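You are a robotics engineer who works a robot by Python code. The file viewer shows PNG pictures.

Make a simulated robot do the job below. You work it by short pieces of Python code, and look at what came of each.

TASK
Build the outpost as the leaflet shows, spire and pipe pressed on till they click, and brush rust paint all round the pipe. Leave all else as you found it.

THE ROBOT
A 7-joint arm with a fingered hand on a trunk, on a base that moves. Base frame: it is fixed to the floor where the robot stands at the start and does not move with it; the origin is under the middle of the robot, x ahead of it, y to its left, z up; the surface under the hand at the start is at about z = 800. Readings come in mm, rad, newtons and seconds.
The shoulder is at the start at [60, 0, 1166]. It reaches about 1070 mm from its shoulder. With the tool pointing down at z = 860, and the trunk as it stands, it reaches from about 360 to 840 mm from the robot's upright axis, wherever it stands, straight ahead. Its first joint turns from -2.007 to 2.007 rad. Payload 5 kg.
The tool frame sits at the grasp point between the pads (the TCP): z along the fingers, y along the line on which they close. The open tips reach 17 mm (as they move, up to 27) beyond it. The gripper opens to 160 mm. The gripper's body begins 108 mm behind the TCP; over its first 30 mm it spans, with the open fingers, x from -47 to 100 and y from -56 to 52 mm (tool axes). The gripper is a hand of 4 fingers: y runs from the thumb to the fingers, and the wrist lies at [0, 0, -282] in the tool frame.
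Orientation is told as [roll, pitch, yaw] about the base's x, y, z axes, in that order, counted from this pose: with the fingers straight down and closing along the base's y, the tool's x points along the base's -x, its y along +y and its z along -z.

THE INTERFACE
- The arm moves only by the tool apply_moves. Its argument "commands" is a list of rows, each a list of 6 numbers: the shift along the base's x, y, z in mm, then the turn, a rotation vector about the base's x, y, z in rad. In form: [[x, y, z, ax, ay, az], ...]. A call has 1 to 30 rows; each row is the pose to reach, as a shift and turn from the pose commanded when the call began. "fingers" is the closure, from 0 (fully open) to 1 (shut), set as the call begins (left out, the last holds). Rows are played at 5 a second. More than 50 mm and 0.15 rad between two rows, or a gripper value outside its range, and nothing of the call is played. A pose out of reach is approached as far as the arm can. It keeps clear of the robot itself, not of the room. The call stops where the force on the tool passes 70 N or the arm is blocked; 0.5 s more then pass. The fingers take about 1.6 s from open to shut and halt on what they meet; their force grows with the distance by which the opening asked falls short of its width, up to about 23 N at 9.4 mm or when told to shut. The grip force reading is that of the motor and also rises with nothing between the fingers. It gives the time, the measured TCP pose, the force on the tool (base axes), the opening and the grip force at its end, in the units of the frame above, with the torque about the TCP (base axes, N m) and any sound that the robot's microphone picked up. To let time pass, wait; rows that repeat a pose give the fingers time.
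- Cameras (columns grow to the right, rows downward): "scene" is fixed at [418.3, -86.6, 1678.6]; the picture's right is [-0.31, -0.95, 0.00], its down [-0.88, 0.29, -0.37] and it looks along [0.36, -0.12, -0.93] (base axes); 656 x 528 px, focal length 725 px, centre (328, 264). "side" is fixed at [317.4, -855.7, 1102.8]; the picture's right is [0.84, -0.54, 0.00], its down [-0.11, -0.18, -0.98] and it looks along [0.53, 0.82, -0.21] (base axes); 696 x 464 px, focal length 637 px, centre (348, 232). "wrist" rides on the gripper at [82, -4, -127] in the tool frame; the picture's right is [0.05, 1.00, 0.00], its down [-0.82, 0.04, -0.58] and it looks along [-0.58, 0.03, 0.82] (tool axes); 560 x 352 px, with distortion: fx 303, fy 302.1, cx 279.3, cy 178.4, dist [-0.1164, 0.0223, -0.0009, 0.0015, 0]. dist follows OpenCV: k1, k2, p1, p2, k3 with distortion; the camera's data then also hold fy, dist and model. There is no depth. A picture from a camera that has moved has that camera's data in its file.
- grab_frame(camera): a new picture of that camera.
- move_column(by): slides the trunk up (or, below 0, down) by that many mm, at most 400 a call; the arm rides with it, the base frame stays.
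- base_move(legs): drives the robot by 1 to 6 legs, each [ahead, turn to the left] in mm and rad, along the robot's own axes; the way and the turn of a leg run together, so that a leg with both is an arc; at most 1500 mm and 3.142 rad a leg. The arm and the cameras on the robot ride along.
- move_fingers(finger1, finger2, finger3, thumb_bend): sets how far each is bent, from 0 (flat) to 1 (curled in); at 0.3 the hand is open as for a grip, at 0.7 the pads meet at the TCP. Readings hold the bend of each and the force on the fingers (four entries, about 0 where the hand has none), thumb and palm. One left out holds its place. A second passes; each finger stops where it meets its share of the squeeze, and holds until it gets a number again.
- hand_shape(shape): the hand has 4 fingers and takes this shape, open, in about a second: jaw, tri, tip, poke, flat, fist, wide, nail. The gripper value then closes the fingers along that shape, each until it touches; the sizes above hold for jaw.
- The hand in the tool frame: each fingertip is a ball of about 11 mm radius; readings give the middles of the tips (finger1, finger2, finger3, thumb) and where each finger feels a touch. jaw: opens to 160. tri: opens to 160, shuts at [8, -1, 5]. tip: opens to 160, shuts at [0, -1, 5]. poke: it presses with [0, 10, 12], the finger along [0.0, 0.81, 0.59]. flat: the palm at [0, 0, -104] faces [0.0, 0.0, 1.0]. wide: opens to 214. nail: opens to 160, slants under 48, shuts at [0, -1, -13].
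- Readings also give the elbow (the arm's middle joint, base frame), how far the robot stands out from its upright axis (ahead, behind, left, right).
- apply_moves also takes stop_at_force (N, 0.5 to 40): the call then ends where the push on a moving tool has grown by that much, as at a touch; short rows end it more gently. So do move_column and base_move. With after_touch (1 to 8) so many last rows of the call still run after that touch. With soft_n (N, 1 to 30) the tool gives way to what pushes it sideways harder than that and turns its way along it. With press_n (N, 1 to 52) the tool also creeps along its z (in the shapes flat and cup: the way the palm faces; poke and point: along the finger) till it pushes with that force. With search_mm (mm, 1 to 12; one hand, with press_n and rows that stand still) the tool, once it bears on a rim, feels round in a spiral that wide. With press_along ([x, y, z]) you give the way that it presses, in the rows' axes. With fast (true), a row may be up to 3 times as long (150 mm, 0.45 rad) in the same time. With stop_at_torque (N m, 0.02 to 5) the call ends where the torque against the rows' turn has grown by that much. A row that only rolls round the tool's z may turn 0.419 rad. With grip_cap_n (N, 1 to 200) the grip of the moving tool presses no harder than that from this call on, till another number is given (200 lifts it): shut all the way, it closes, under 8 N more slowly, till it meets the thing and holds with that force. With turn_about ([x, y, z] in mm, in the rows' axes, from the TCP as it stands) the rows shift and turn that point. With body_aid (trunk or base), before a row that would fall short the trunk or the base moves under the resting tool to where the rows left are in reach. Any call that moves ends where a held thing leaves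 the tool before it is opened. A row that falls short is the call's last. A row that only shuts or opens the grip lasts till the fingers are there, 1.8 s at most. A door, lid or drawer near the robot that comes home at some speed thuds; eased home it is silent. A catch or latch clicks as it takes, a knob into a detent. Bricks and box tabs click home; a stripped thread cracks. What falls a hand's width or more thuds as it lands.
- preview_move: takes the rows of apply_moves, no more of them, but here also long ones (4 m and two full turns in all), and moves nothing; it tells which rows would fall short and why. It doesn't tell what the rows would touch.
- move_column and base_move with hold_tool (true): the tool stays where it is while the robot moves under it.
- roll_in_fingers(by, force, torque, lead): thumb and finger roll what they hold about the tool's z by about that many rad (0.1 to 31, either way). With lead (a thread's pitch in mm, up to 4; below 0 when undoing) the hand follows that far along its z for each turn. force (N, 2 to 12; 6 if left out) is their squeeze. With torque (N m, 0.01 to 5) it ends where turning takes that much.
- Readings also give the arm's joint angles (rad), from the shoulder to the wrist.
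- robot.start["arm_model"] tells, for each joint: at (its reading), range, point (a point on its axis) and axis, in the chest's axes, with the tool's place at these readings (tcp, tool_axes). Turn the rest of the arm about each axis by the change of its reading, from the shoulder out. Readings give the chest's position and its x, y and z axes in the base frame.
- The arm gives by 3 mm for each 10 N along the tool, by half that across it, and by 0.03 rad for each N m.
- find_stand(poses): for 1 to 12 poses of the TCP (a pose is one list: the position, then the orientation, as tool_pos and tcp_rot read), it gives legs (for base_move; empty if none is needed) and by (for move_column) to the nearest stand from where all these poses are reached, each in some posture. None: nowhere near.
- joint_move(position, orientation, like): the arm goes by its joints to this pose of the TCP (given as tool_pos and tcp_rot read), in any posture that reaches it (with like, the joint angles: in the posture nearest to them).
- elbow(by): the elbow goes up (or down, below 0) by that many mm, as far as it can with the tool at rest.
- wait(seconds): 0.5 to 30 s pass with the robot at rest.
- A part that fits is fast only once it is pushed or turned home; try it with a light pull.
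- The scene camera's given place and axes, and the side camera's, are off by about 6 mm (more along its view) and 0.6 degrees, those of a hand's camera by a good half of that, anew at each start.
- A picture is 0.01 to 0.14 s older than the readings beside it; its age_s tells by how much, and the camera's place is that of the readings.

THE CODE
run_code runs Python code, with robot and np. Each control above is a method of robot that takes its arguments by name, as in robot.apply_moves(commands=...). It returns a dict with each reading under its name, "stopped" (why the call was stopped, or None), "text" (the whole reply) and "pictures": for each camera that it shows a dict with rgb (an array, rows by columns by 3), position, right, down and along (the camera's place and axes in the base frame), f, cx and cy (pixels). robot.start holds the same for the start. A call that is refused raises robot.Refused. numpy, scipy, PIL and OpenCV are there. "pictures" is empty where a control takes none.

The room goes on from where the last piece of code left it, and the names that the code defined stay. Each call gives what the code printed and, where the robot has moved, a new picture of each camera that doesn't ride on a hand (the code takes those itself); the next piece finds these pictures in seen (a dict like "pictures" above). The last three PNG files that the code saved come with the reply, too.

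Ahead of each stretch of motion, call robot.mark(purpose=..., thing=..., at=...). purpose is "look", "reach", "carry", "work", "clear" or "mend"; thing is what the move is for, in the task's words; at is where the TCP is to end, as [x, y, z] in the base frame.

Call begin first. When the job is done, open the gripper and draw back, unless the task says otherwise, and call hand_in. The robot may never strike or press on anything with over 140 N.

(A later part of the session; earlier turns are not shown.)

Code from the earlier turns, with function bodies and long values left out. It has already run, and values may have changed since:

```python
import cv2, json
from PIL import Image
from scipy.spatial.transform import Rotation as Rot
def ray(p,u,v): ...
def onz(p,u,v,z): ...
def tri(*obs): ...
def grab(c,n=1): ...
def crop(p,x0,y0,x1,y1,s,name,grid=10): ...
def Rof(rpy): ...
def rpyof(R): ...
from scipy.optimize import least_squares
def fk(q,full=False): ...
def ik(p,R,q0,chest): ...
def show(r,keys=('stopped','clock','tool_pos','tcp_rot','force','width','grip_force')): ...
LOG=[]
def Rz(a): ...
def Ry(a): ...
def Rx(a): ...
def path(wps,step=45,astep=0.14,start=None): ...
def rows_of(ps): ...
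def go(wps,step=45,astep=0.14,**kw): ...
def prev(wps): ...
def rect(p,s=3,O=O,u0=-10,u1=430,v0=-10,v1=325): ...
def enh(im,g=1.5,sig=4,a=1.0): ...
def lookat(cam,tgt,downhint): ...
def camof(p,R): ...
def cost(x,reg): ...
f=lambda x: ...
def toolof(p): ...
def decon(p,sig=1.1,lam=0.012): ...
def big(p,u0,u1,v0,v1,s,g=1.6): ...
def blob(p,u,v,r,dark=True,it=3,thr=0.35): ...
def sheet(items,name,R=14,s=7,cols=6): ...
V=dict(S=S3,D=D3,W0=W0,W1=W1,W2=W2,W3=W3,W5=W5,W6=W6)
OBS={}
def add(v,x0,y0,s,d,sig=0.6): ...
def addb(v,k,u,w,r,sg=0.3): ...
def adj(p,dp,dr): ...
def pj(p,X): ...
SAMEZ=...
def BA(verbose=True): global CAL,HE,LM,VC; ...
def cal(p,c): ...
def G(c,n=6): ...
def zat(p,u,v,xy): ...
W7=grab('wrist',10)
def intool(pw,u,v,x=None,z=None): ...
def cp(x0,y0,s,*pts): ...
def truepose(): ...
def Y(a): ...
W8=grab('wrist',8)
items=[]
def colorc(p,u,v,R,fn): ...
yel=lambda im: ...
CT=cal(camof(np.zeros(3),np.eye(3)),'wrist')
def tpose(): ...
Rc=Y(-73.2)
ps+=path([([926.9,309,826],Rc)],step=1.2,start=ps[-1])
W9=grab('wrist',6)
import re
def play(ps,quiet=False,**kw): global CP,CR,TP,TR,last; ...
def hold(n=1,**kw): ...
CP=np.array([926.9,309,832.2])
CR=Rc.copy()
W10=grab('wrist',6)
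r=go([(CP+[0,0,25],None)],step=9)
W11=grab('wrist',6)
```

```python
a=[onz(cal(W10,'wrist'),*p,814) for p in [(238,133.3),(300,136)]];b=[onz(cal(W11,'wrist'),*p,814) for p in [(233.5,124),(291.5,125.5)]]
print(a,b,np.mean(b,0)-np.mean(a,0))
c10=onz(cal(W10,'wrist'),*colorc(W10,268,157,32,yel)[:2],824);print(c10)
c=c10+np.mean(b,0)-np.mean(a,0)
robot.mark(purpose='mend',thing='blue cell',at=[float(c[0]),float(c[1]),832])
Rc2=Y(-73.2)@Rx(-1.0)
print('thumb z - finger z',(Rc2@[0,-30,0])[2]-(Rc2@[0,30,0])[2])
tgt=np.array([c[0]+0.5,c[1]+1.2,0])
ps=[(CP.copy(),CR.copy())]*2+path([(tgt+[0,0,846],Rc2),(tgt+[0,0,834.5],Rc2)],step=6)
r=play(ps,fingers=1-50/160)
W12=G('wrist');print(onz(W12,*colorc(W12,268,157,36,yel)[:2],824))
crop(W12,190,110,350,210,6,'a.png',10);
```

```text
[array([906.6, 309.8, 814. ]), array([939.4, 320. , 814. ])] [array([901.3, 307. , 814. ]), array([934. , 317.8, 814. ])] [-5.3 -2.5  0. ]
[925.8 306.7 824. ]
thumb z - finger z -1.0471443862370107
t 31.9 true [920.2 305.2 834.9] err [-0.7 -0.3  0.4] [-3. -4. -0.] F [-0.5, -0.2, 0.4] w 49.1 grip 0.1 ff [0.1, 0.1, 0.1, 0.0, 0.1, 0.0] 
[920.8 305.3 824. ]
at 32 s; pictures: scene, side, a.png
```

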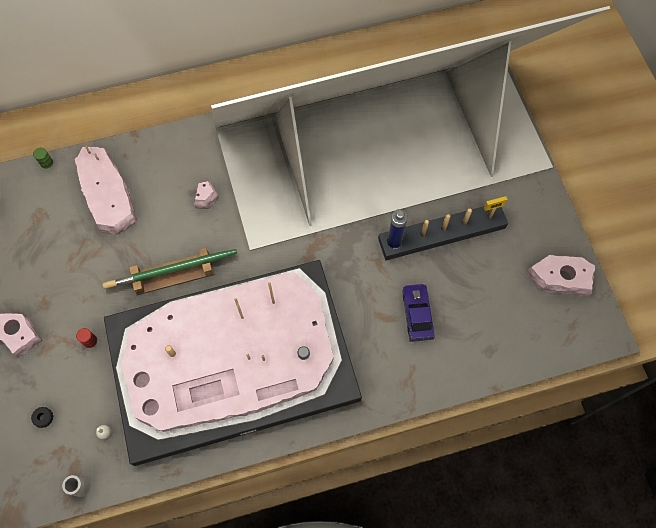

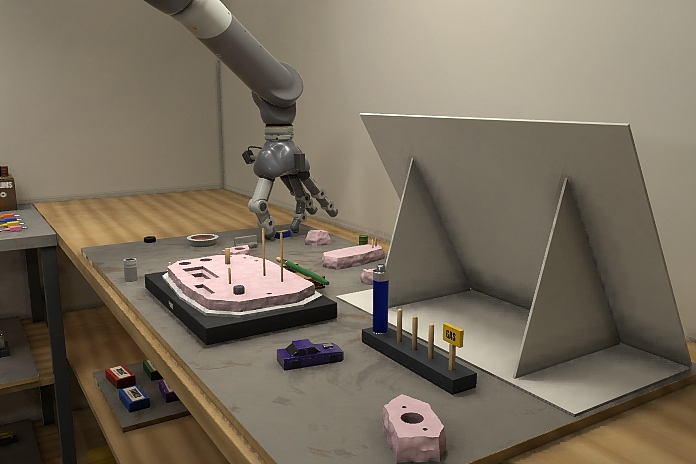

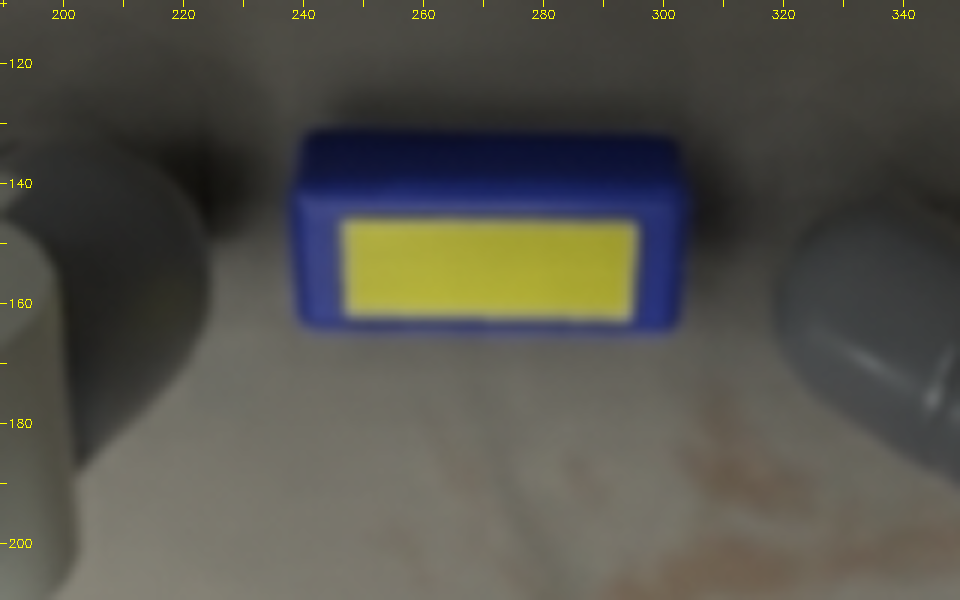

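```python
def labpose(W,z,u=270,v=155):
    cu,cv,w=colorc(W,u,v,38,yel);ys,xs=np.nonzero(w>0.01)
    P=np.array([onz(W,x,y,z) for x,y in zip(xs[::1],ys[::1])]);ww=w[ys,xs];c=(P*ww[:,None]).sum(0)/ww.sum()
    C=np.cov((P-c)[:,:2].T,aweights=ww);e,vv=np.linalg.eigh(C);return c,np.degrees(np.arctan(vv[1,1]/vv[0,1])),np.sqrt(12*e)
print(labpose(W12,824))
Rc2=Y(-72.0)@Rx(-1.0)
r=play([(CP+[0.2,0,-1.5],Rc2)]*4,press_n=3);print(r['fingertips'])
r=hold(2,fingers=1.0,grip_cap_n=6,press_n=3);print(r['fingertips'])
W13=G('wrist');print(labpose(W13,824))
crop(W13,190,110,350,210,6,'a.png',10);
```

```text
(array([920.8, 305.3, 824. ]), np.float64(18.540611107948404), array([ 9.2, 25.1]))
t 33.2 true [919.7 304.7 832.2] err [0. 0. 0.] [-3.  0. -4.] F [-0.6, 0.5, 2.2] w 49.4 grip 0.2 ff [0.0, 0.0, 0.1, 0.0, 2.4, 0.0] 
   >> mean force: [-0.51, 0.41, 2.83]
   >> touch: [-, -, -, [3.1, -42.0, 18.4]]
[[29.8, 123.2, -12.4], [0.2, 35.2, 6.9], [-29.8, 124.4, -15.2], [0.1, -37.4, 3.6]]
t 35.1 true [919.4 304.6 832. ] err [0. 0. 0.] [-3.  1. -4.] F [-0.9, 0.1, 2.2] w 33.6 grip 6.1 ff [0.1, 4.9, 0.0, 0.0, 7.3, 0.0] 
   >> mean force: [-1.22, -0.1, 3.09]
   >> touch: [-, [-0.3, 14.7, 5.8], -, [0.5, -25.1, 10.2]]
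[[29.8, 105.4, 0.2], [-0.1, 24.3, 5.6], [-29.9, 107.2, -0.5], [-0.4, -31.1, 3.9]]
(array([918. , 303.7, 824. ]), np.float64(17.405590484630867), array([ 9.2, 25.2]))
at 35 s; pictures: scene, side, a.png
```

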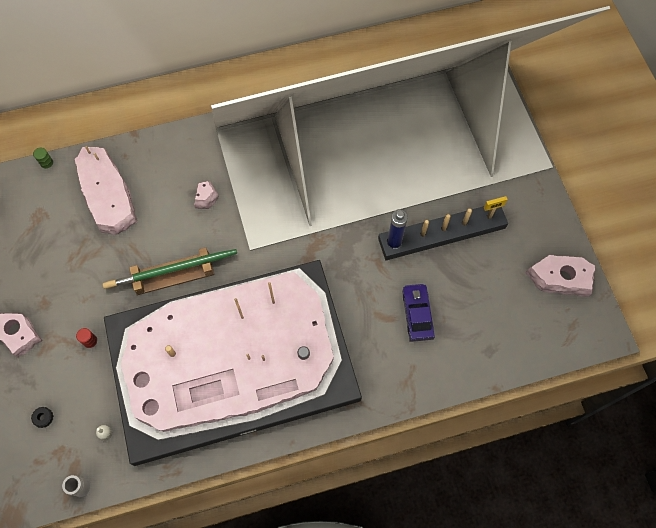

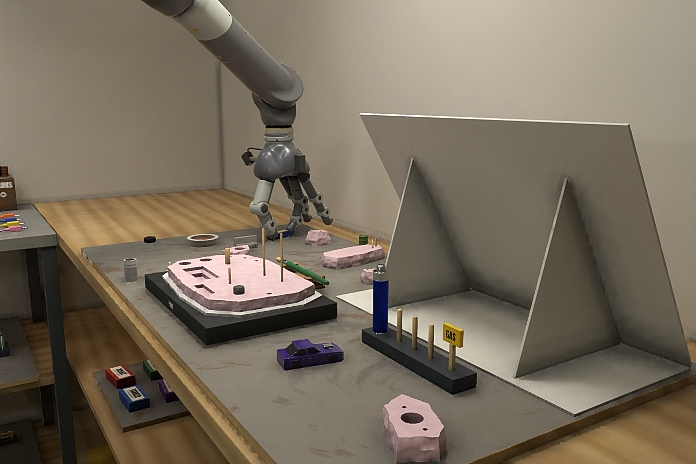

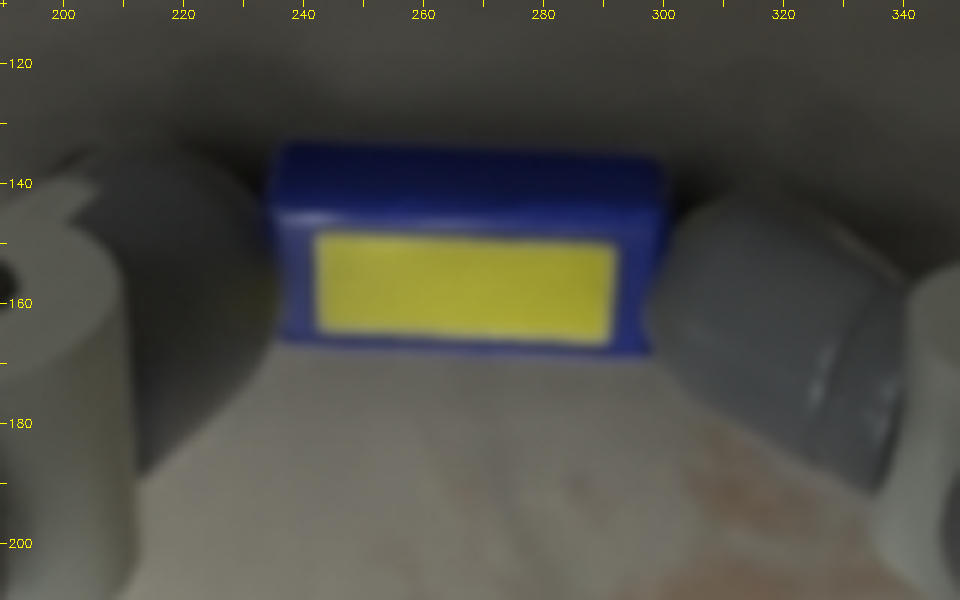

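```python
robot.mark(purpose='carry',thing='blue cell',at=[626,-9,870])
r=go([(CP+[0,0,24],None)],step=8);print(r['fingertips'],r['force'])
W14=G('wrist')
crop(W14,190,110,350,210,6,'a.png',10);
```

```text
t 36.2 true [920.7 306.  854.7] err [ 1.3  1.5 -1.3] [-1. -5. -3.] F [-0.4, -0.3, -0.4] w 32.7 grip 6.4 ff [0.0, 5.1, 0.0, 0.1, 5.1, 0.1] 
   >> touch: [-, [0.6, 15.9, 6.5], -, [0.3, -19.9, 6.4]]
[[30.2, 96.1, 4.1], [-0.1, 24.3, 5.6], [-29.6, 94.7, 3.8], [-0.4, -31.1, 3.9]] [-0.4, -0.3, -0.4]
at 36 s; pictures: scene, side, a.png
```

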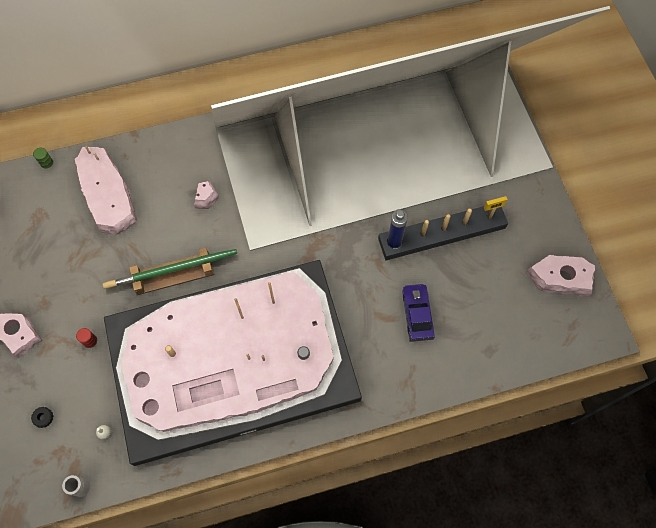

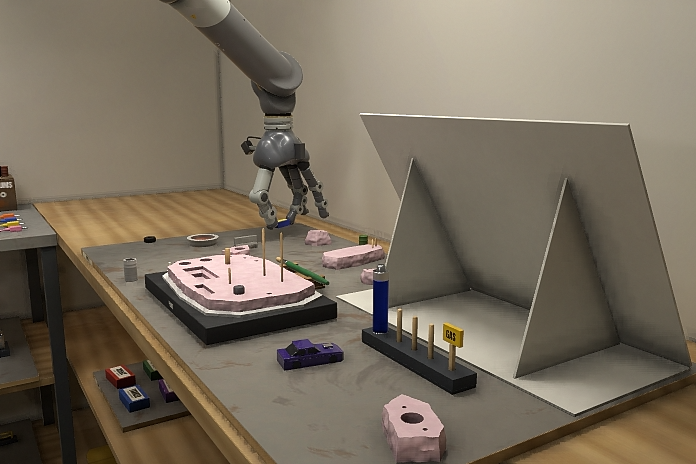

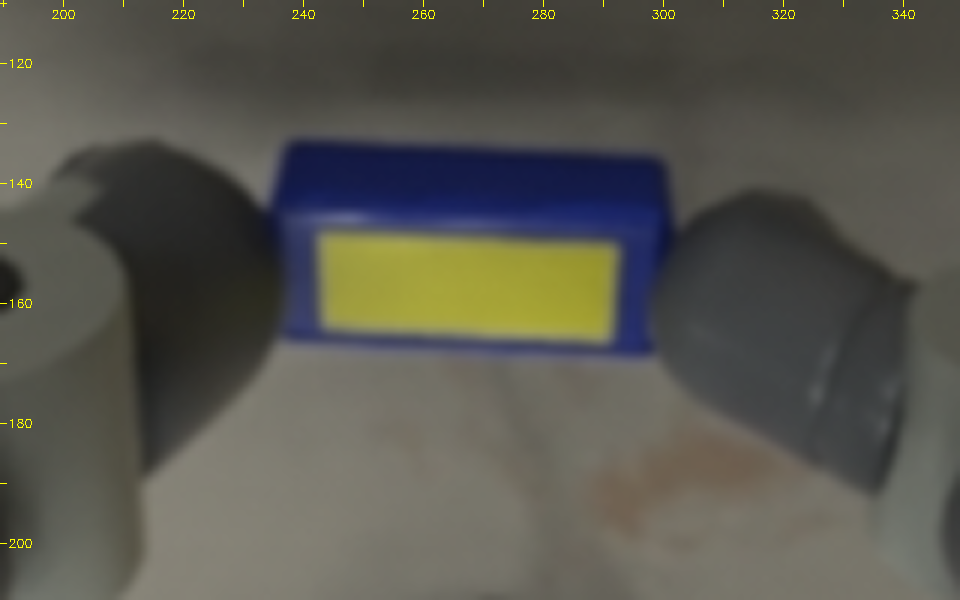

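```python
crop(W14,0,0,560,352,2.5,'a.png',20)
for nm,uv,x in [('thDIP54',(165,157.5),13),('thPIP54',(79,205),14),('f2DIP54',(387,167),10),('f2PIP54',(441,226),11),('thDIPopen',(85,154),13),('thPIPopen',(75,206),14),('thDIP33',(185,157),13)]:
    print(nm,intool(W14,*uv,x=x))
c13,a13,_=labpose(W13,824);p13,R13=toolof(adj(W13,np.zeros(3),np.zeros(3)))
def toolc(Wc):
    """tool pose from a calibrated wrist picture"""
    M=np.stack([Wc['right'],Wc['down'],Wc['along']],1);Mt=np.stack([CT['right'],CT['down'],CT['along']],1)
    R=M@Mt.T;return Wc['position']-R@CT['position'],R
p13,R13=toolc(W13);print(p13)
cell_t=R13.T@(c13-p13);cell_dir=R13.T@np.array([np.cos(np.radians(a13)),np.sin(np.radians(a13)),0]);print(cell_t,np.round(cell_dir,3).tolist())
print(colorc(W13,270,155,38,yel)[:2],colorc(W14,270,155,38,yel)[:2])
for k in ['iFL','iFR','iRL','iRR','cFL','cFR','cRL','cRR']:print(k,LM[k])
```

```text
thDIP54 [ 13.  -46.6 -17.8]
thPIP54 [ 14.  -67.2 -53.1]
f2DIP54 [ 10.   55.4 -11.7]
f2PIP54 [ 11.   64.3 -52.1]
thDIPopen [ 13.  -84.2 -17.8]
thPIPopen [ 14.  -68.3 -53.8]
thDIP33 [ 13.  -37.9 -16.6]
[919.4 304.6 832. ]
[-0.4 -1.6  8. ] [-0.006, 1.0, 0.016]
(np.float64(267.15057558550944), np.float64(157.45716332130962)) (np.float64(267.65222657703254), np.float64(157.25413346484282))
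iFL [617.4  10.  847.4]
iFR [616.5 -26.8 847.4]
iRL [634.4   9.8 847.4]
iRR [633.5 -27.  847.4]
cFL [611.1  27.5 852.5]
cFR [609.1 -43.7 852.5]
cRL [642.1  26.6 852.5]
cRR [640.1 -44.5 852.5]
at 36 s; pictures: a.png
```

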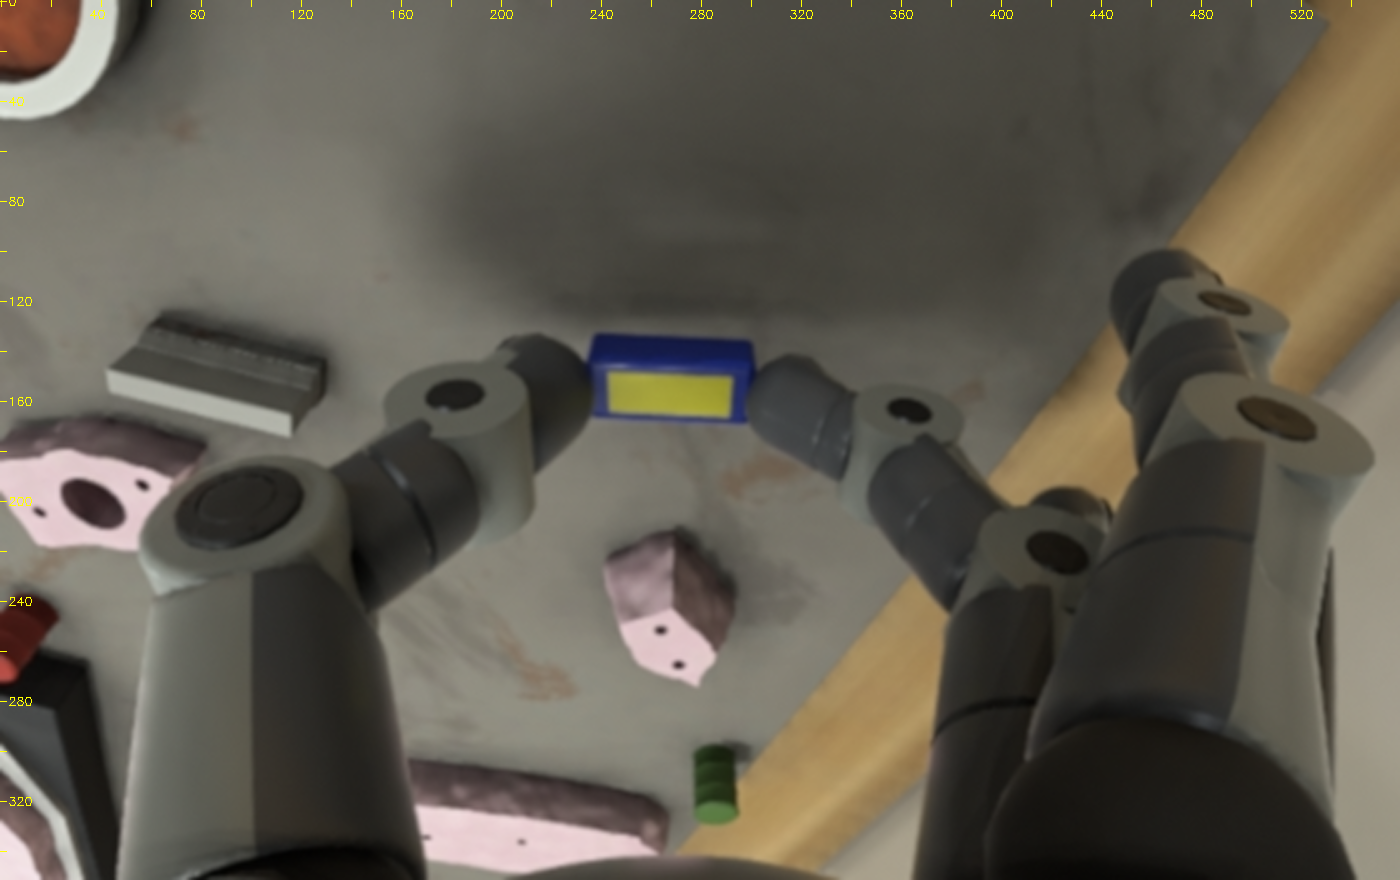

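```python
def seg_pts(a,b,r,n=6): return [(np.array(a,float)+(np.array(b,float)-a)*t,r) for t in np.linspace(0,1,n)]
def handballs(w,shape='tip'):
    B=[]
    th=[(0,-(w/2+13),4),(0,-(w/2+20),-17),(0,-(0.2*w+54),-53),(0,-45,-108)]
    f2=[(0,w/2+11,6),(0,w/2+28,-12),(0,0.2*w+52,-52),(0,45,-108)]
    for c,rs in((th,(13,14,16)),(f2,(11,12,13))):
        for i in range(3):B+=seg_pts(c[i],c[i+1],rs[i])
    for x in(-30,30):
        if shape=='jaw' or (shape=='tri' and x==30): chains=[[(x,)+p[1:] for p in f2]]
        else: chains=[[(x,91,6),(x,88,-18),(x,72,-55),(x,45,-108)],[(x,125,-14),(x,108,-32),(x,80,-62),(x,45,-108)]]
        for c in chains:
            for i in range(3):B+=seg_pts(c[i],c[i+1],12)
    B+=[(np.array([0,0,-150.]),62),(np.array([88,0,-130.]),28),(np.array([0,0,-230.]),45),(np.array([0,0,-282.]),55)]
    return np.array([b[0] for b in B]),np.array([b[1] for b in B])
def cyl(c,r,z0,z1): return np.array([[c[0]+r*np.cos(a),c[1]+r*np.sin(a),z] for a in np.linspace(0,6.28,9)[:-1] for z in np.arange(z1,z0-0.1,-5)])
def boxp(c,lx,ly,z0,z1,ang=0):
    P=np.array([[x,y,0] for x in np.linspace(-lx/2,lx/2,max(2,int(lx/6)+1)) for y in np.linspace(-ly/2,ly/2,max(2,int(ly/6)+1))])@Rz(ang).T
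    return np.vstack([P+[c[0],c[1],z] for z in np.arange(z1,z0-0.1,-10)])
Sc=VC['S'];Dc=VC['D']
tl=tri((Sc,213,105),(Dc,360,114))[0];tr=tri((Sc,609,8),(Dc,629,124.5))[0];fl=onz(Sc,251,249,816);fr=onz(Sc,552,168,816);print(tl,tr,fl,fr)
OBST={}
bk=np.array([156,-5,-262.])
OBST['stand']=np.vstack([np.array([tl+(tr-tl)*a+bk*b for a in np.linspace(0,1,50) for b in np.linspace(0,1,36)])]+[np.array([fl+(fr-fl)*a+np.array([15,0,0])+(np.array([55,0,200.])*(1-c)+np.array([175,0,0.])*c)*b for b in np.linspace(0,1,25) for c in (0,.5,1)]) for a in(0.19,0.81)])
OBST.update(skL=cyl(LM['SLb'],1.5,853,920),skR=cyl(LM['SRb'],1.5,853,920),pkL=cyl(LM['PLb'],1.5,853,870),pkR=cyl(LM['PRb'],1.5,853,870),peg=cyl(LM['pegb'],3.5,853,876),stub=cyl(LM['stub'],7,853,862),
 foam=boxp((662,-44),155,240,852,852.5,-1.65),slab1=boxp((935,60),118,50,820,831,17),s1picks=boxp((979,70),16,10,831,848),rockL=cyl((948,214),20,815,837),rockS=cyl((886,-70),16,815,831),
 green=cyl(LM['grn'],8,815,836),red=cyl((742,119),8,815,836),slab3=boxp((778,200),60,42,815,827,36),slab2=boxp((638,-466),42,76,815,830,-13),barrier=boxp((812,250),46,12,815,833,3),
 dish=cyl((756,335),31,815,826),pipe=cyl((574,157),9,815,846),spire=cyl((626,120),8,815,842),tyre1=cyl((665,186),12,815,822),tyre2=cyl((676,410),12,815,822),car=boxp((650,-279),70,30,815,836,-3),
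 tower=cyl((738,-276),8,815,908),rack=boxp((738,-335),26,160,815,828,-2),posts=boxp((738,-338),5,56,830,868),sign=boxp((738,-394),6,26,830,875),brush=boxp((795,10),26,165,815,832,-2))
def clear(ps,w,skip=(),shape='tip',top=4):
    C,Rr=handballs(w,shape);out={}
    from scipy.spatial import cKDTree
    P=np.concatenate([p+C@R.T for p,R in ps]);rr=np.tile(Rr,len(ps))
    for k,o in OBST.items():
        if k in skip: continue
        d=cKDTree(o).query(P)[0]-rr;out[k]=d.min()
    out['wall']=(1105+0.03*P[:,1]-P[:,0]-rr).min()
    print('clearance',[(k,round(v,1)) for k,v in sorted(out.items(),key=lambda kv:kv[1])[:top]])
POCK=np.mean([LM[k] for k in['iFL','iFR','iRL','iRR']],0);ANG=-1.65
Rp=Y(-1.25)@Rx(-1.0)
tp=POCK-Rp@cell_t;tp[2]=885
wps=[([880,270,905],Y(-62)@Rx(-1)),([680,40,915],Y(-10)@Rx(-1)),(tp,Rp)]
clear(path(wps,10),33);clear([(tp-[0,0,16],Rp)],40);prev(wps)
r=go(wps);print(r['fingertips'])
W15=G('wrist')
def overlay(W,polys,x0,y0,x1,y1,s,name,pts=()):
    im=crop(W,x0,y0,x1,y1,s,name)
    cols=[(0,255,0),(255,0,0),(0,200,255),(255,255,0),(255,0,255)]
    for i,P in enumerate(polys):
        uv=(pj(W,P)-[x0,y0]+0.5)*s;cv2.polylines(im,[np.round(uv*8).astype('i4')],True,cols[i%5],1,cv2.LINE_AA,3)
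    for P in pts:
        uv=(pj(W,P)[0]-[x0,y0]+0.5)*s;cv2.drawMarker(im,tuple(int(round(a)) for a in uv),(0,255,0),cv2.MARKER_CROSS,10,1)
    Image.fromarray(im).save(name)
L_=lambda *k:np.array([LM[a] for a in k])
overlay(W15,[L_('iFL','iFR','iRR','iRL'),L_('cFL','cFR','cRR','cRL'),L_('bFL','bFR','bRR','bRL')],60,60,460,300,3.5,'a.png',pts=L_('H1','H2','H3','B1','B2','pegt','PLt','PRt','stub','Q'))
```

```text
[ 836.1 -105.  1073.8] [ 828.8 -523.7 1073.2] [ 792.8 -104.4  816. ] [ 784.2 -518.6  816. ]
clearance [('foam', np.float64(15.1)), ('peg', np.float64(20.2)), ('pkL', np.float64(22.8)), ('pkR', np.float64(33.5))]
clearance [('foam', np.float64(-0.4)), ('pkL', np.float64(16.2)), ('pkR', np.float64(24.6)), ('spire', np.float64(31.9))]
every row is in reach
fingertips at the last pose, as now bent (base frame): [[599.0, 90.0, 881.0], [628.0, 17.0, 878.0], [659.0, 87.0, 880.0], [626.0, -38.0, 879.0]]
t 38.9 true [625.8  -7.1 882.4] err [ 0.7 -0.1 -2.6] [ 7.  4. -2.] F [-0.9, -0.3, 0.5] w 32.8 grip 6.2 ff [0.1, 5.1, 0.1, 0.0, 4.8, 0.0] 
   >> touch: [-, [0.0, 15.9, 6.2], -, [0.2, -19.7, 5.7]]
[[30.1, 94.7, 3.6], [-0.1, 24.3, 5.6], [-29.5, 94.6, 5.5], [-0.4, -31.1, 3.9]]
at 39 s; pictures: scene, side, a.png
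```

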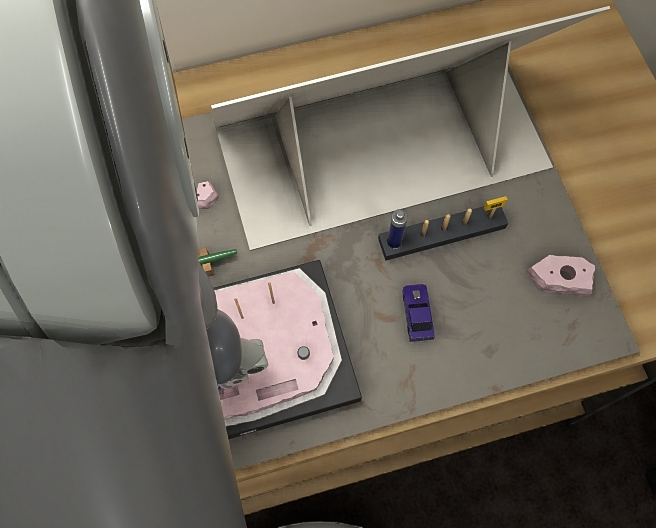

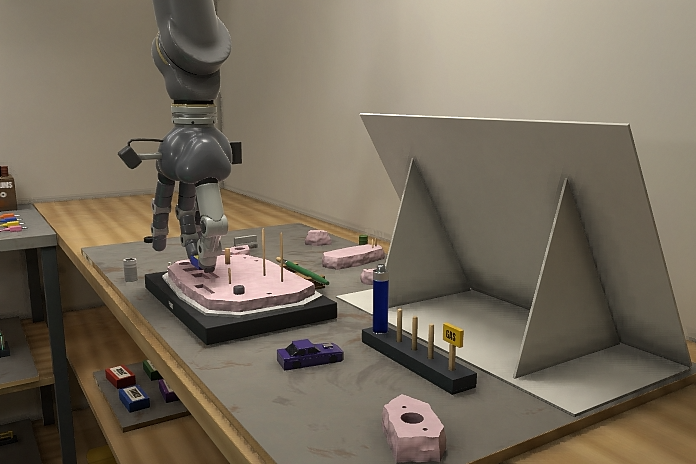

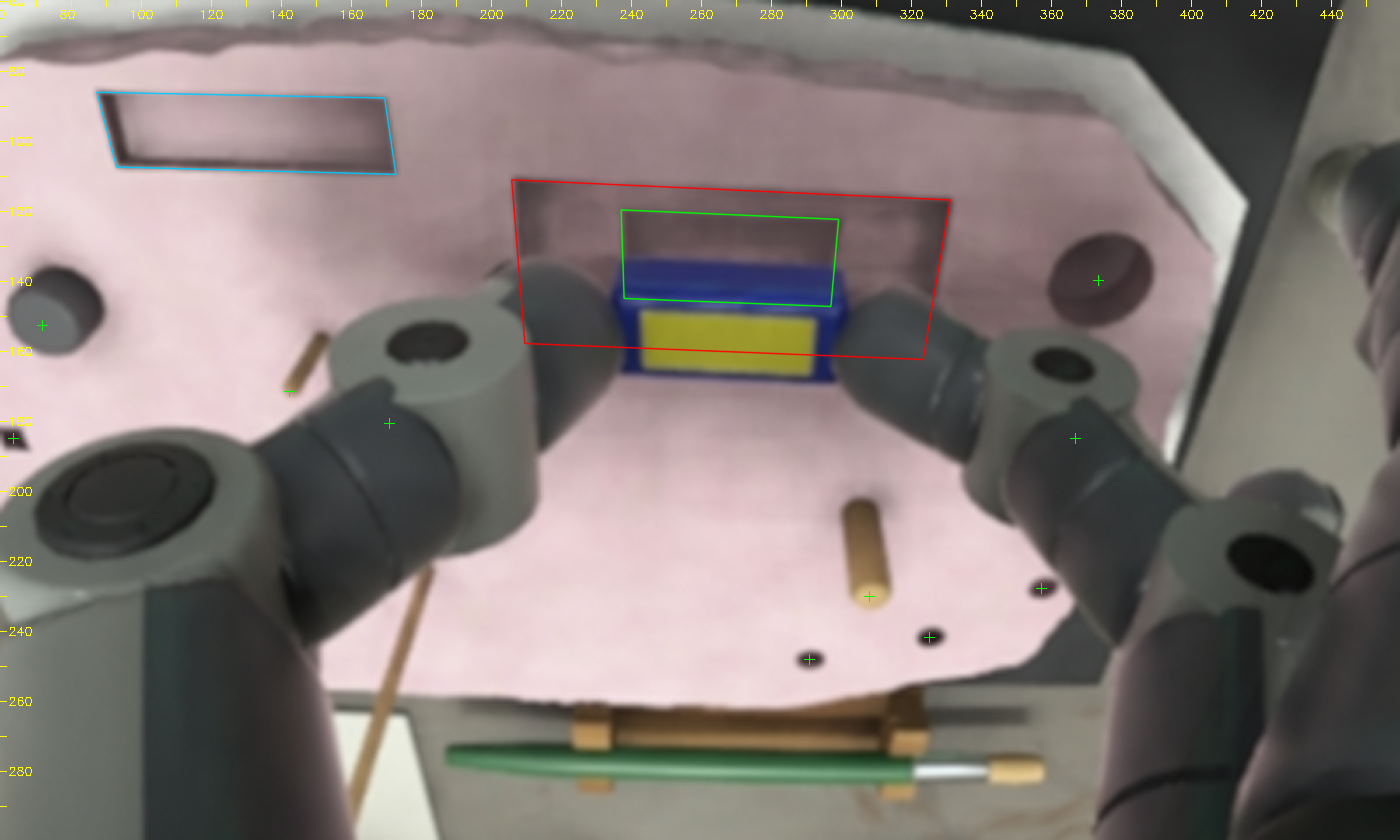

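```python
def autoobs(name,Wraw,keys):
    V[name]=Wraw;Wc=cal(Wraw,'wrist');out=[]
    for k,rmm in keys.items():
        u,v=pj(Wc,LM[k])[0];rp=rmm*303/np.linalg.norm(LM[k]-Wc['position'])*1.15+1.2
        u2,v2=blob(Wraw,u,v,rp);OBS[(name,k)]=(u2,v2,0.25 if rmm<5 else 0.5);out.append((k,round(u2-u,2),round(v2-v,2)))
    print(out)
def raw(Wc):
    x=CAL['wrist'];R=Rot.from_rotvec(x[3:]/1000).as_matrix();return adj(Wc,-R.T@x[:3],-x[3:]/1000)
autoobs('W15',raw(W15),dict(H1=3,H2=3,H3=3,Q=3.5))
OBS[('W15','pegt')]=(308.3,229.7,0.5);OBS[('W15','B2')]=(374,139.5,0.5);OBS[('W15','PRt')]=(142.7,171.3,0.6);OBS[('W15','PRb')]=(151.3,155.7,0.6);OBS[('W15','stub')]=(72.3,152.6,0.6)
W15r=V['W15']
BA(False);print(HE,LM['Q']);CT=cal(camof(np.zeros(3),np.eye(3)),'wrist');Sc=VC['S'];Dc=VC['D']
POCK=np.mean([LM[k] for k in['iFL','iFR','iRL','iRR']],0);print(POCK)
W15=cal(W15r,'wrist')
def cellnow(W):
    p,R=toolc(W);z=(p+R@cell_t)[2];c,a,_=labpose(W,z);return c,a
c,a=cellnow(W15);print(c,a,'off',POCK-c)
def nudge(d,dyaw=0,step=6,**kw): return go([(CP+np.array(d,float),Rz(dyaw)@CR)],step=step,**kw)
r=nudge([*(POCK-c)[:2],-10.5],(88.35-a+90)%180-90)
W16=G('wrist');c,a=cellnow(W16);print(c,a,'off',POCK-c)
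overlay(W16,[L_('iFL','iFR','iRR','iRL'),L_('cFL','cFR','cRR','cRL')],190,105,350,205,7,'a.png')
```

```text
[('H1', np.float64(1.13), np.float64(-0.14)), ('H2', np.float64(0.56), np.float64(0.03)), ('H3', np.float64(0.51), np.float64(0.19)), ('Q', np.float64(0.1), np.float64(0.09))]
[ 3.7 -0.4 -4.2 -3.9  3.4 -6.5] [ 663.4 -149.5  852.7]
[625.4  -8.5 847.6]
[626.2  -8.5 874.3] 87.66627457127689 off [ -0.8  -0.  -26.7]
t 39.8 true [624.1  -8.3 871.6] err [-0.2 -1.3 -2.9] [ 4.  6. -5.] F [0.1, -0.1, -0.2] w 32.8 grip 6.0 ff [0.0, 5.0, 0.1, 0.0, 5.0, 0.1] 
   >> touch: [-, [0.1, 16.1, 5.9], -, [-0.8, -19.4, 6.0]]
[624.6  -9.7 863.6] 88.24598213674011 off [  0.8   1.2 -16. ]
at 40 s; pictures: scene, side, a.png
```

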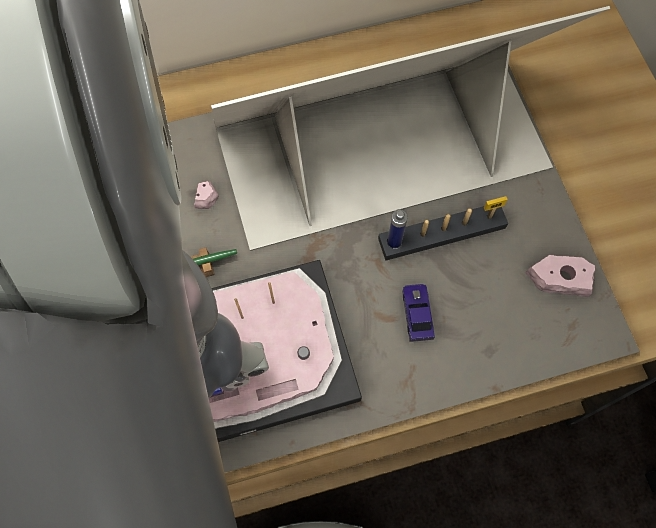

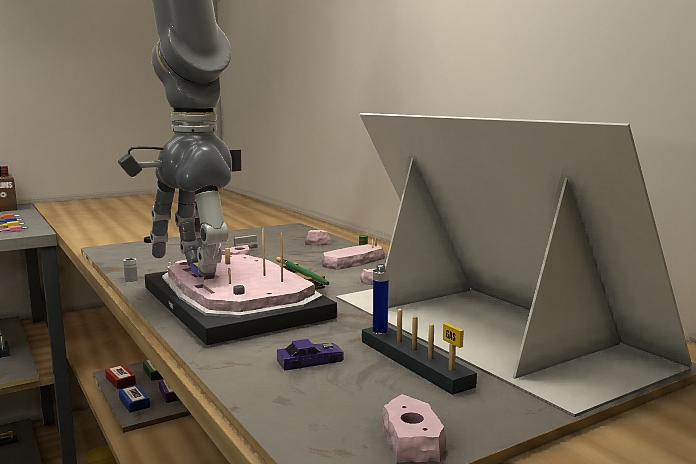

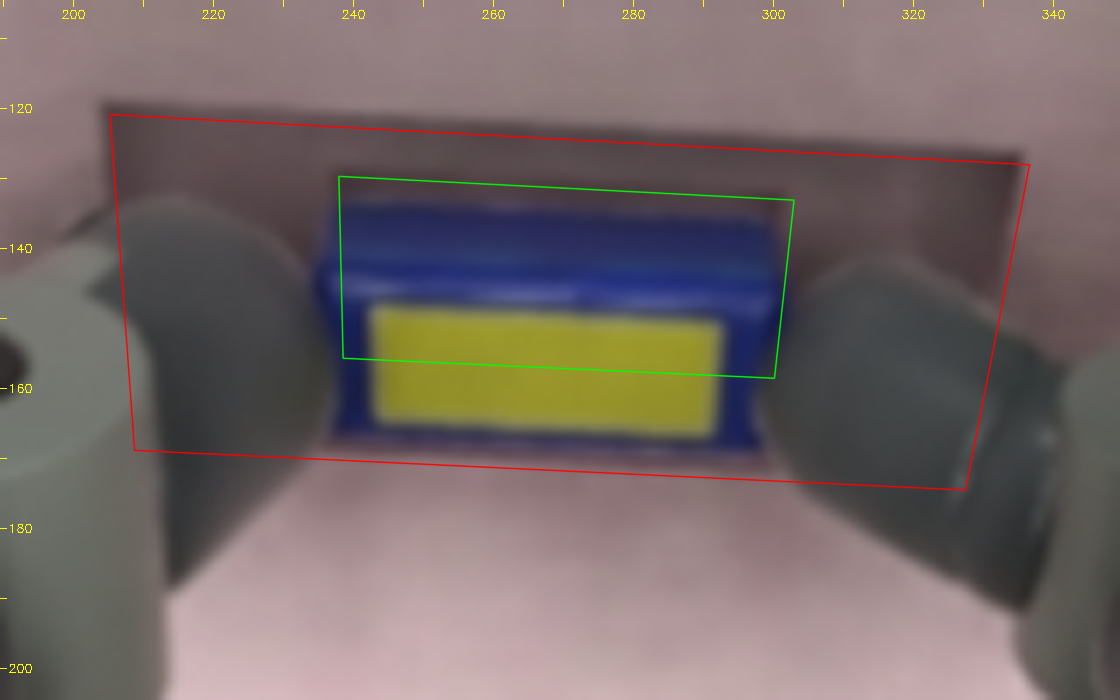

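```python
from scipy.ndimage import map_coordinates
BLOBS=dict(H1=3,H2=3,H3=3,Q=3.5,B1=8.5,B2=8.5)
EDGES=dict(cF=('cFL','cFR'),cB=('cRR','cRL'),cL=('cRL','cFL'),cR=('cFR','cRR'),bF=('bFL','bFR'),bB=('bRR','bRL'),bL=('bRL','bFL'),bR=('bFR','bRR'))
def pinkmask(W):
    im=W['rgb'].astype('f4');return (im[...,0]-im[...,1])/(im.mean(2)+10)>0.045
def locate(W,skip=(),verbose=True,edges=None,blobs=None):
    g=W['rgb'].astype('f8').mean(2);pk=pinkmask(W);Hh,Ww=g.shape
    edges=EDGES if edges is None else edges;blobs=BLOBS if blobs is None else blobs
    cur=W;x=np.zeros(6)
    for it in range(2):
        B=[];E=[]
        for k,rmm in blobs.items():
            if k in skip: continue
            u,v=pj(cur,LM[k])[0];rp=rmm*303/np.linalg.norm(LM[k]-W['position'])*1.12+1.2
            if not(rp+4<u<Ww-rp-4 and rp+4<v<Hh-rp-4):continue
            ring=[(int(round(v+(rp+1.5)*np.sin(a))),int(round(u+(rp+1.5)*np.cos(a)))) for a in np.linspace(0,6.28,16)]
            if not all(pk[a,b] for a,b in ring):continue
            rg=np.array([g[a,b] for a,b in ring])
            if g[int(round(v)),int(round(u))]>0.8*np.median(rg) or rg.min()<0.7*np.median(rg):continue
            if rmm<5: u2,v2=blob(W,u,v,rp)
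            else: u2,v2=blob(W,u,v,rp,thr=0.12)
            if np.hypot(u2-u,v2-v)<4:B.append((k,LM[k],u2,v2,0.25 if rmm<5 else 0.6))
        for k,(a,b) in edges.items():
            if k in skip: continue
            A,Bq=LM[a],LM[b];n=max(3,int(np.linalg.norm(A-Bq)/6))
            cen=np.mean([LM[a[0]+s] for s in('FL','FR','RL','RR')],0)
            for t in np.linspace(0.15,0.85,n):
                P=A+(Bq-A)*t;uv=pj(cur,[P,P+(Bq-A)*0.01,cen]);d=uv[1]-uv[0];nn=np.array([-d[1],d[0]])/np.linalg.norm(d)
                if nn@(uv[2]-uv[0])<0:nn=-nn
                s=np.arange(-3.5,3.51,0.25);Q_=uv[0]+s[:,None]*nn
                if Q_.min()<2 or Q_[:,0].max()>Ww-3 or Q_[:,1].max()>Hh-3:continue
                if not pk[np.round(Q_[:,1]).astype(int),np.round(Q_[:,0]).astype(int)].all():continue
                pr=map_coordinates(g,[Q_[:,1],Q_[:,0]],order=1);gr=-cv2.GaussianBlur(np.gradient(pr)[:,None],(0,0),2.0)[:,0];i=gr.argmax()
                if i<3 or i>len(s)-4 or gr[i]<1.0:continue
                w=np.clip(gr-0.6*gr[i],0,None)*(abs(s-s[i])<1.8);E.append((k,P,uv[0]+nn*(w@s)/w.sum(),nn))
        def f(x):
            c=adj(W,x[:3],x[3:]/1000);res=[x/[.7,.7,.7,1.2,1.2,1.2]]
            for k,P,u,v,sg in B:res.append((pj(c,P)[0]-[u,v])/sg)
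            if E:
                uv=pj(c,[e[1] for e in E]);res.append(np.array([(a-e[2])@e[3] for a,e in zip(uv,E)])/0.7)
            return np.concatenate(res)
        s=least_squares(f,x,loss='soft_l1',f_scale=1.5);x=s.x;cur=adj(W,x[:3],x[3:]/1000)
    if verbose: print('locate',cur['position']-W['position'],x[3:],[(b[0],*(pj(cur,b[1])[0]-b[2:4]).round(1).tolist()) for b in B],{k:(sum(e[0]==k for e in E),round(np.mean([(pj(cur,e[1])[0]-e[2])@e[3] for e in E if e[0]==k]),1)) for k in sorted({e[0] for e in E})})
    return cur
np.set_printoptions(legacy='1.25') if np.__version__>='2' else None
for Wx in (W15,W16):
    Wl=locate(Wx);c,a=cellnow(Wl);print(c,a,'off',POCK-c)
```

```text
locate [ 0.2 -0.2 -0.2] [ 0.2 -0.1  0.4] [('H2', 0.1, -0.0), ('H3', 0.1, -0.1), ('Q', 0.0, -0.0)] {'bB': (7, 0.5), 'bF': (7, 0.1), 'bL': (3, 0.1), 'bR': (3, -0.1), 'cF': (11, 0.3), 'cL': (3, 0.2), 'cR': (2, 0.2)}
[626.4  -8.7 874.1] 87.6384726673735 off [ -1.    0.2 -26.5]
locate [0.8 0.5 0.2] [-0.3 -0.1  0.8] [('H1', 0.1, -0.1), ('H2', 0.0, 0.0), ('H3', -0.0, 0.0), ('Q', -0.1, -0.0)] {'bB': (7, 0.4), 'bF': (7, 0.2), 'bL': (3, -0.1), 'bR': (3, 0.1), 'cB': (3, 0.3), 'cF': (11, 0.3), 'cL': (2, 0.2), 'cR': (1, 0.4)}
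[625.4  -9.2 863.8] 88.18969205803737 off [  0.    0.7 -16.2]
at 40 s; pictures: none, as the robot has not moved
```

```python
r=nudge([0,0.7,-3.0],0.1,step=1.0,stop_at_force=1.5)
W17=locate(G('wrist'));c,a=cellnow(W17);print(c,a,'off',POCK-c)
overlay(W17,[L_('iFL','iFR','iRR','iRL'),L_('cFL','cFR','cRR','cRL')],190,105,350,205,7,'a.png')
```

```text
t 40.9 true [625.4  -6.4 869.1] err [ 1.1 -0.1 -2.4] [4. 5. 2.] F [0.2, -0.3, 0.4] w 32.8 grip 5.9 ff [0.0, 5.0, 0.1, 0.0, 4.9, 0.0] 
   >> touch: [-, [-0.1, 15.9, 5.8], -, [-0.1, -19.6, 6.4]]
locate [-0.2 -0.9  0.1] [ 0.1 -0.8  0.4] [('H1', 0.1, -0.1), ('H2', -0.0, -0.0), ('H3', -0.1, 0.1), ('Q', -0.1, 0.0)] {'bB': (7, 0.4), 'bF': (7, 0.2), 'bL': (3, 0.1), 'bR': (3, 0.0), 'cB': (9, 0.4), 'cF': (11, 0.4), 'cL': (1, -0.1), 'cR': (1, 0.3)}
[625.7  -8.9 861.2] 88.68735416926742 off [ -0.3   0.4 -13.6]
at 41 s; pictures: scene, side, a.png
```

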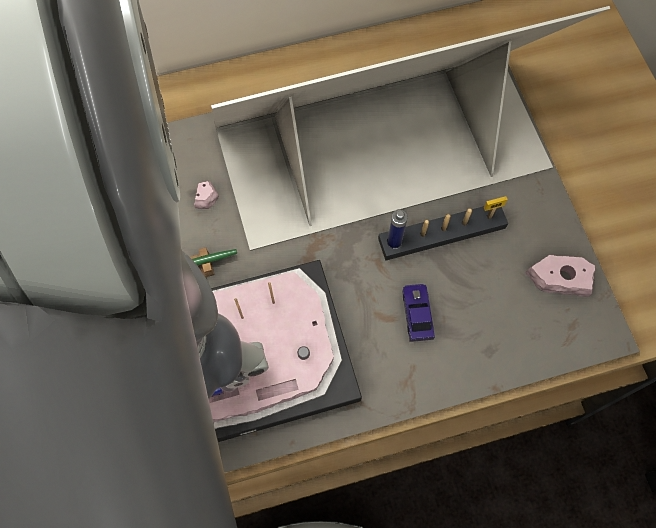

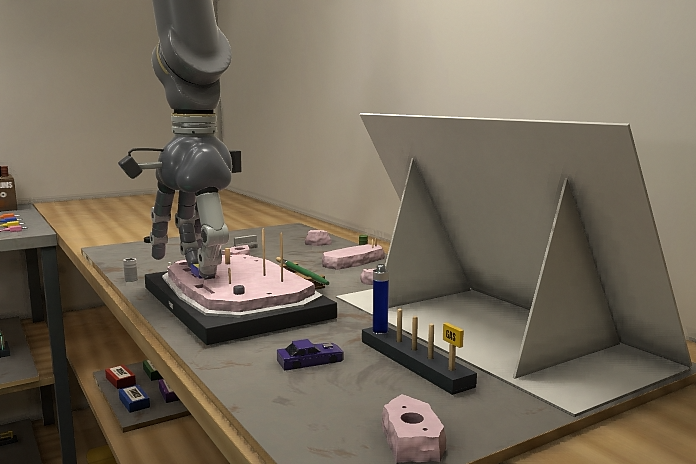

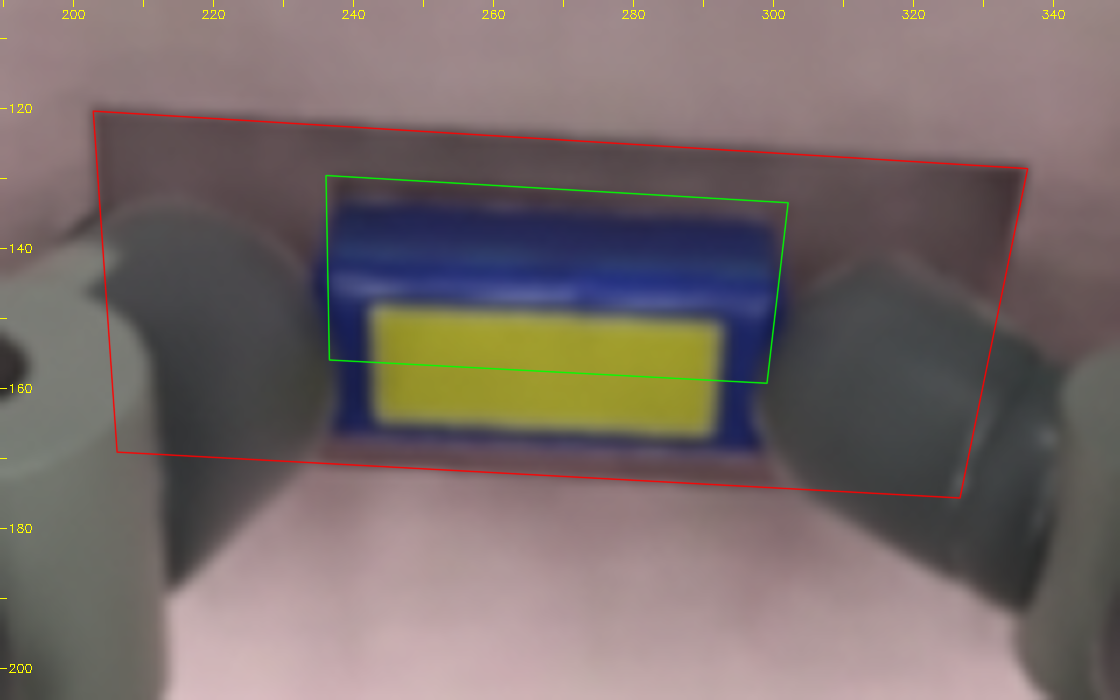

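```python
r=nudge([-0.2,0.4,-1.2],-0.3,step=0.7,stop_at_force=1.5)
W18=locate(G('wrist'),verbose=False);c,a=cellnow(W18);print(c,a,'off',POCK-c)
if np.linalg.norm((POCK-c)[:2])<0.6:
    robot.mark(purpose='clear',thing='blue cell',at=[625,-7,900])
    r=hold(1,fingers=1-39/160)
    W19=locate(G('wrist'),verbose=False)
    overlay(W19,[L_('iFL','iFR','iRR','iRL'),L_('cFL','cFR','cRR','cRL')],190,105,350,205,7,'a.png')
    print(labpose(W19,852.5,268,150))
```

```text
t 42.1 true [623.7  -7.1 869.8] err [-0.4 -1.2 -0.3] [ 4.  5. -4.] F [0.1, -0.3, 0.9] w 32.3 grip 6.2 ff [0.0, 5.2, 0.0, 0.1, 5.8, 0.0] STOP stopped in row 2: the force on the tool changed by as much as was aske
   >> touch: [-, [-0.4, 15.5, 6.0], -, [-0.2, -21.8, 6.8]]
[625.8  -8.5 860.8] 88.32280497887355 off [ -0.4   0.  -13.2]
t 43.2 true [623.6  -6.6 870.1] err [-0.5 -0.7 -0. ] [ 4.  5. -4.] F [0.4, 2.7, 1.0] w 36.7 grip 0.0 ff [0.1, 0.0, 0.0, 0.0, 2.5, 0.0] 
   >> mean force: [0.03, 0.95, 0.74]
   >> touch: [-, -, -, [4.7, -39.5, 13.5]]
(array([628.5,  -8.5, 852.5]), 82.02404781431969, array([ 9.5, 25.7]))
at 43 s; pictures: scene, side, a.png
```

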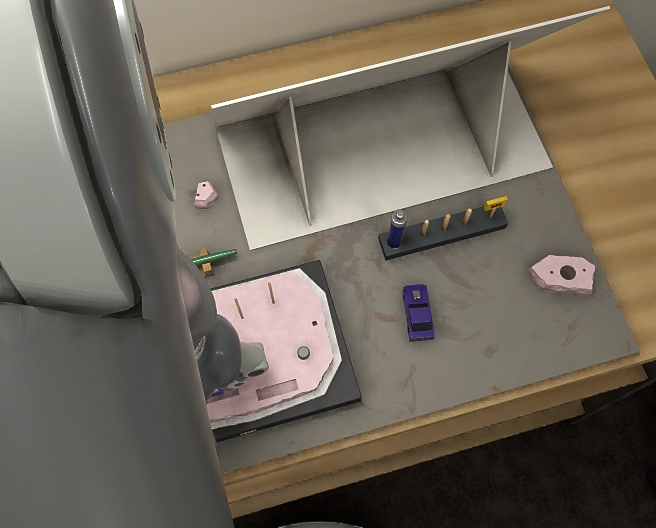

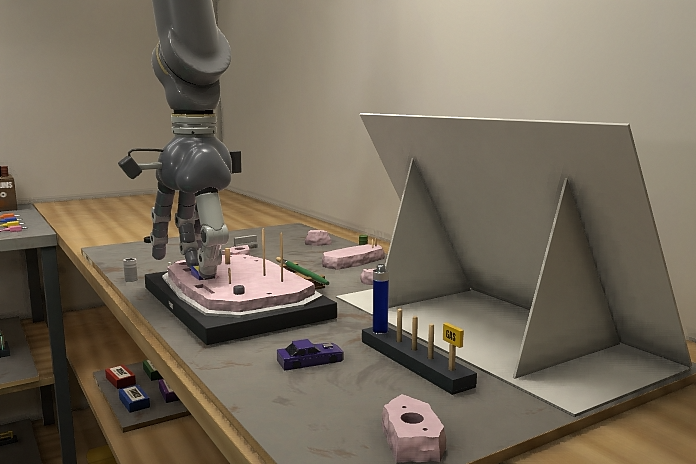

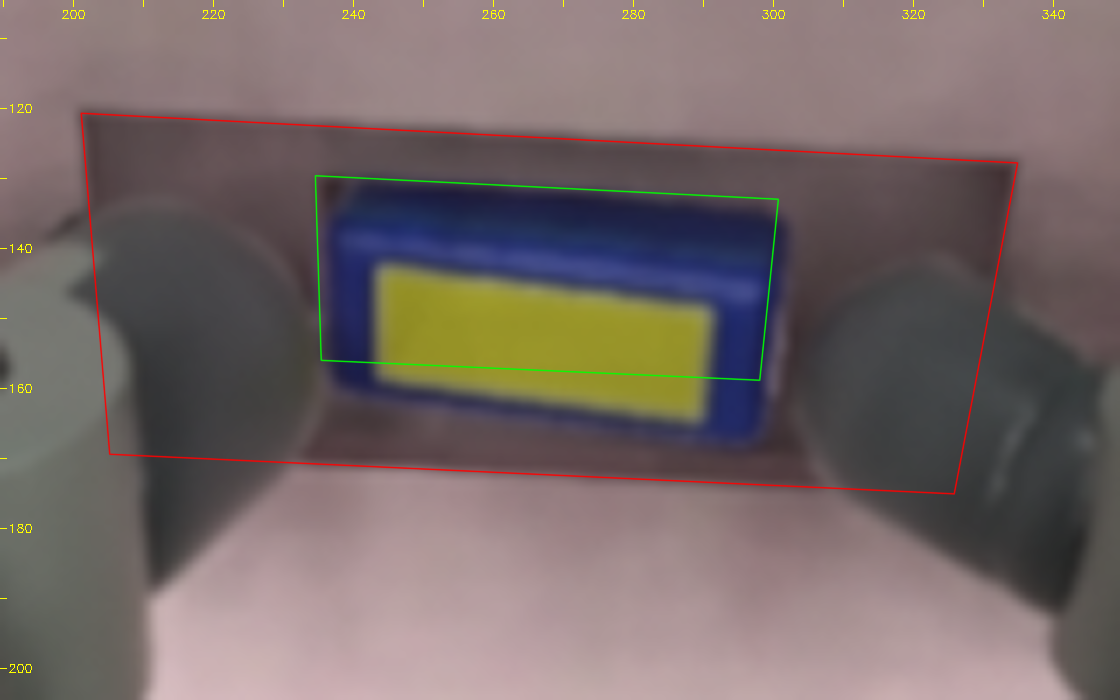

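```python
robot.mark(purpose='work',thing='blue cell',at=[624,-7,870])
r=hold(1,fingers=1-26/160,grip_cap_n=3);print(r['fingertips'])
W20=locate(G('wrist'),verbose=False)
overlay(W20,[L_('iFL','iFR','iRR','iRL'),L_('cFL','cFR','cRR','cRL')],190,105,350,205,7,'a.png')
D=G('side');crop(D,165,235,245,295,12,'b.png')
```

```text
t 44.3 true [623.6  -7.3 870.1] err [-0.5 -1.4 -0. ] [ 4.  5. -4.] F [-0.3, 0.2, 1.2] w 28.8 grip 2.7 ff [0.0, 2.2, 0.0, 0.1, 1.9, 0.1] 
   >> mean force: [-0.1, 0.61, 0.92]
   >> touch: [-, [0.3, 13.1, 8.8], -, [0.2, -22.3, 13.2]]
[[29.3, 116.8, -7.6], [-0.6, 22.7, 5.7], [-30.3, 115.7, -8.0], [-0.1, -29.0, 3.7]]
at 44 s; pictures: scene, side, a.png, b.png
```

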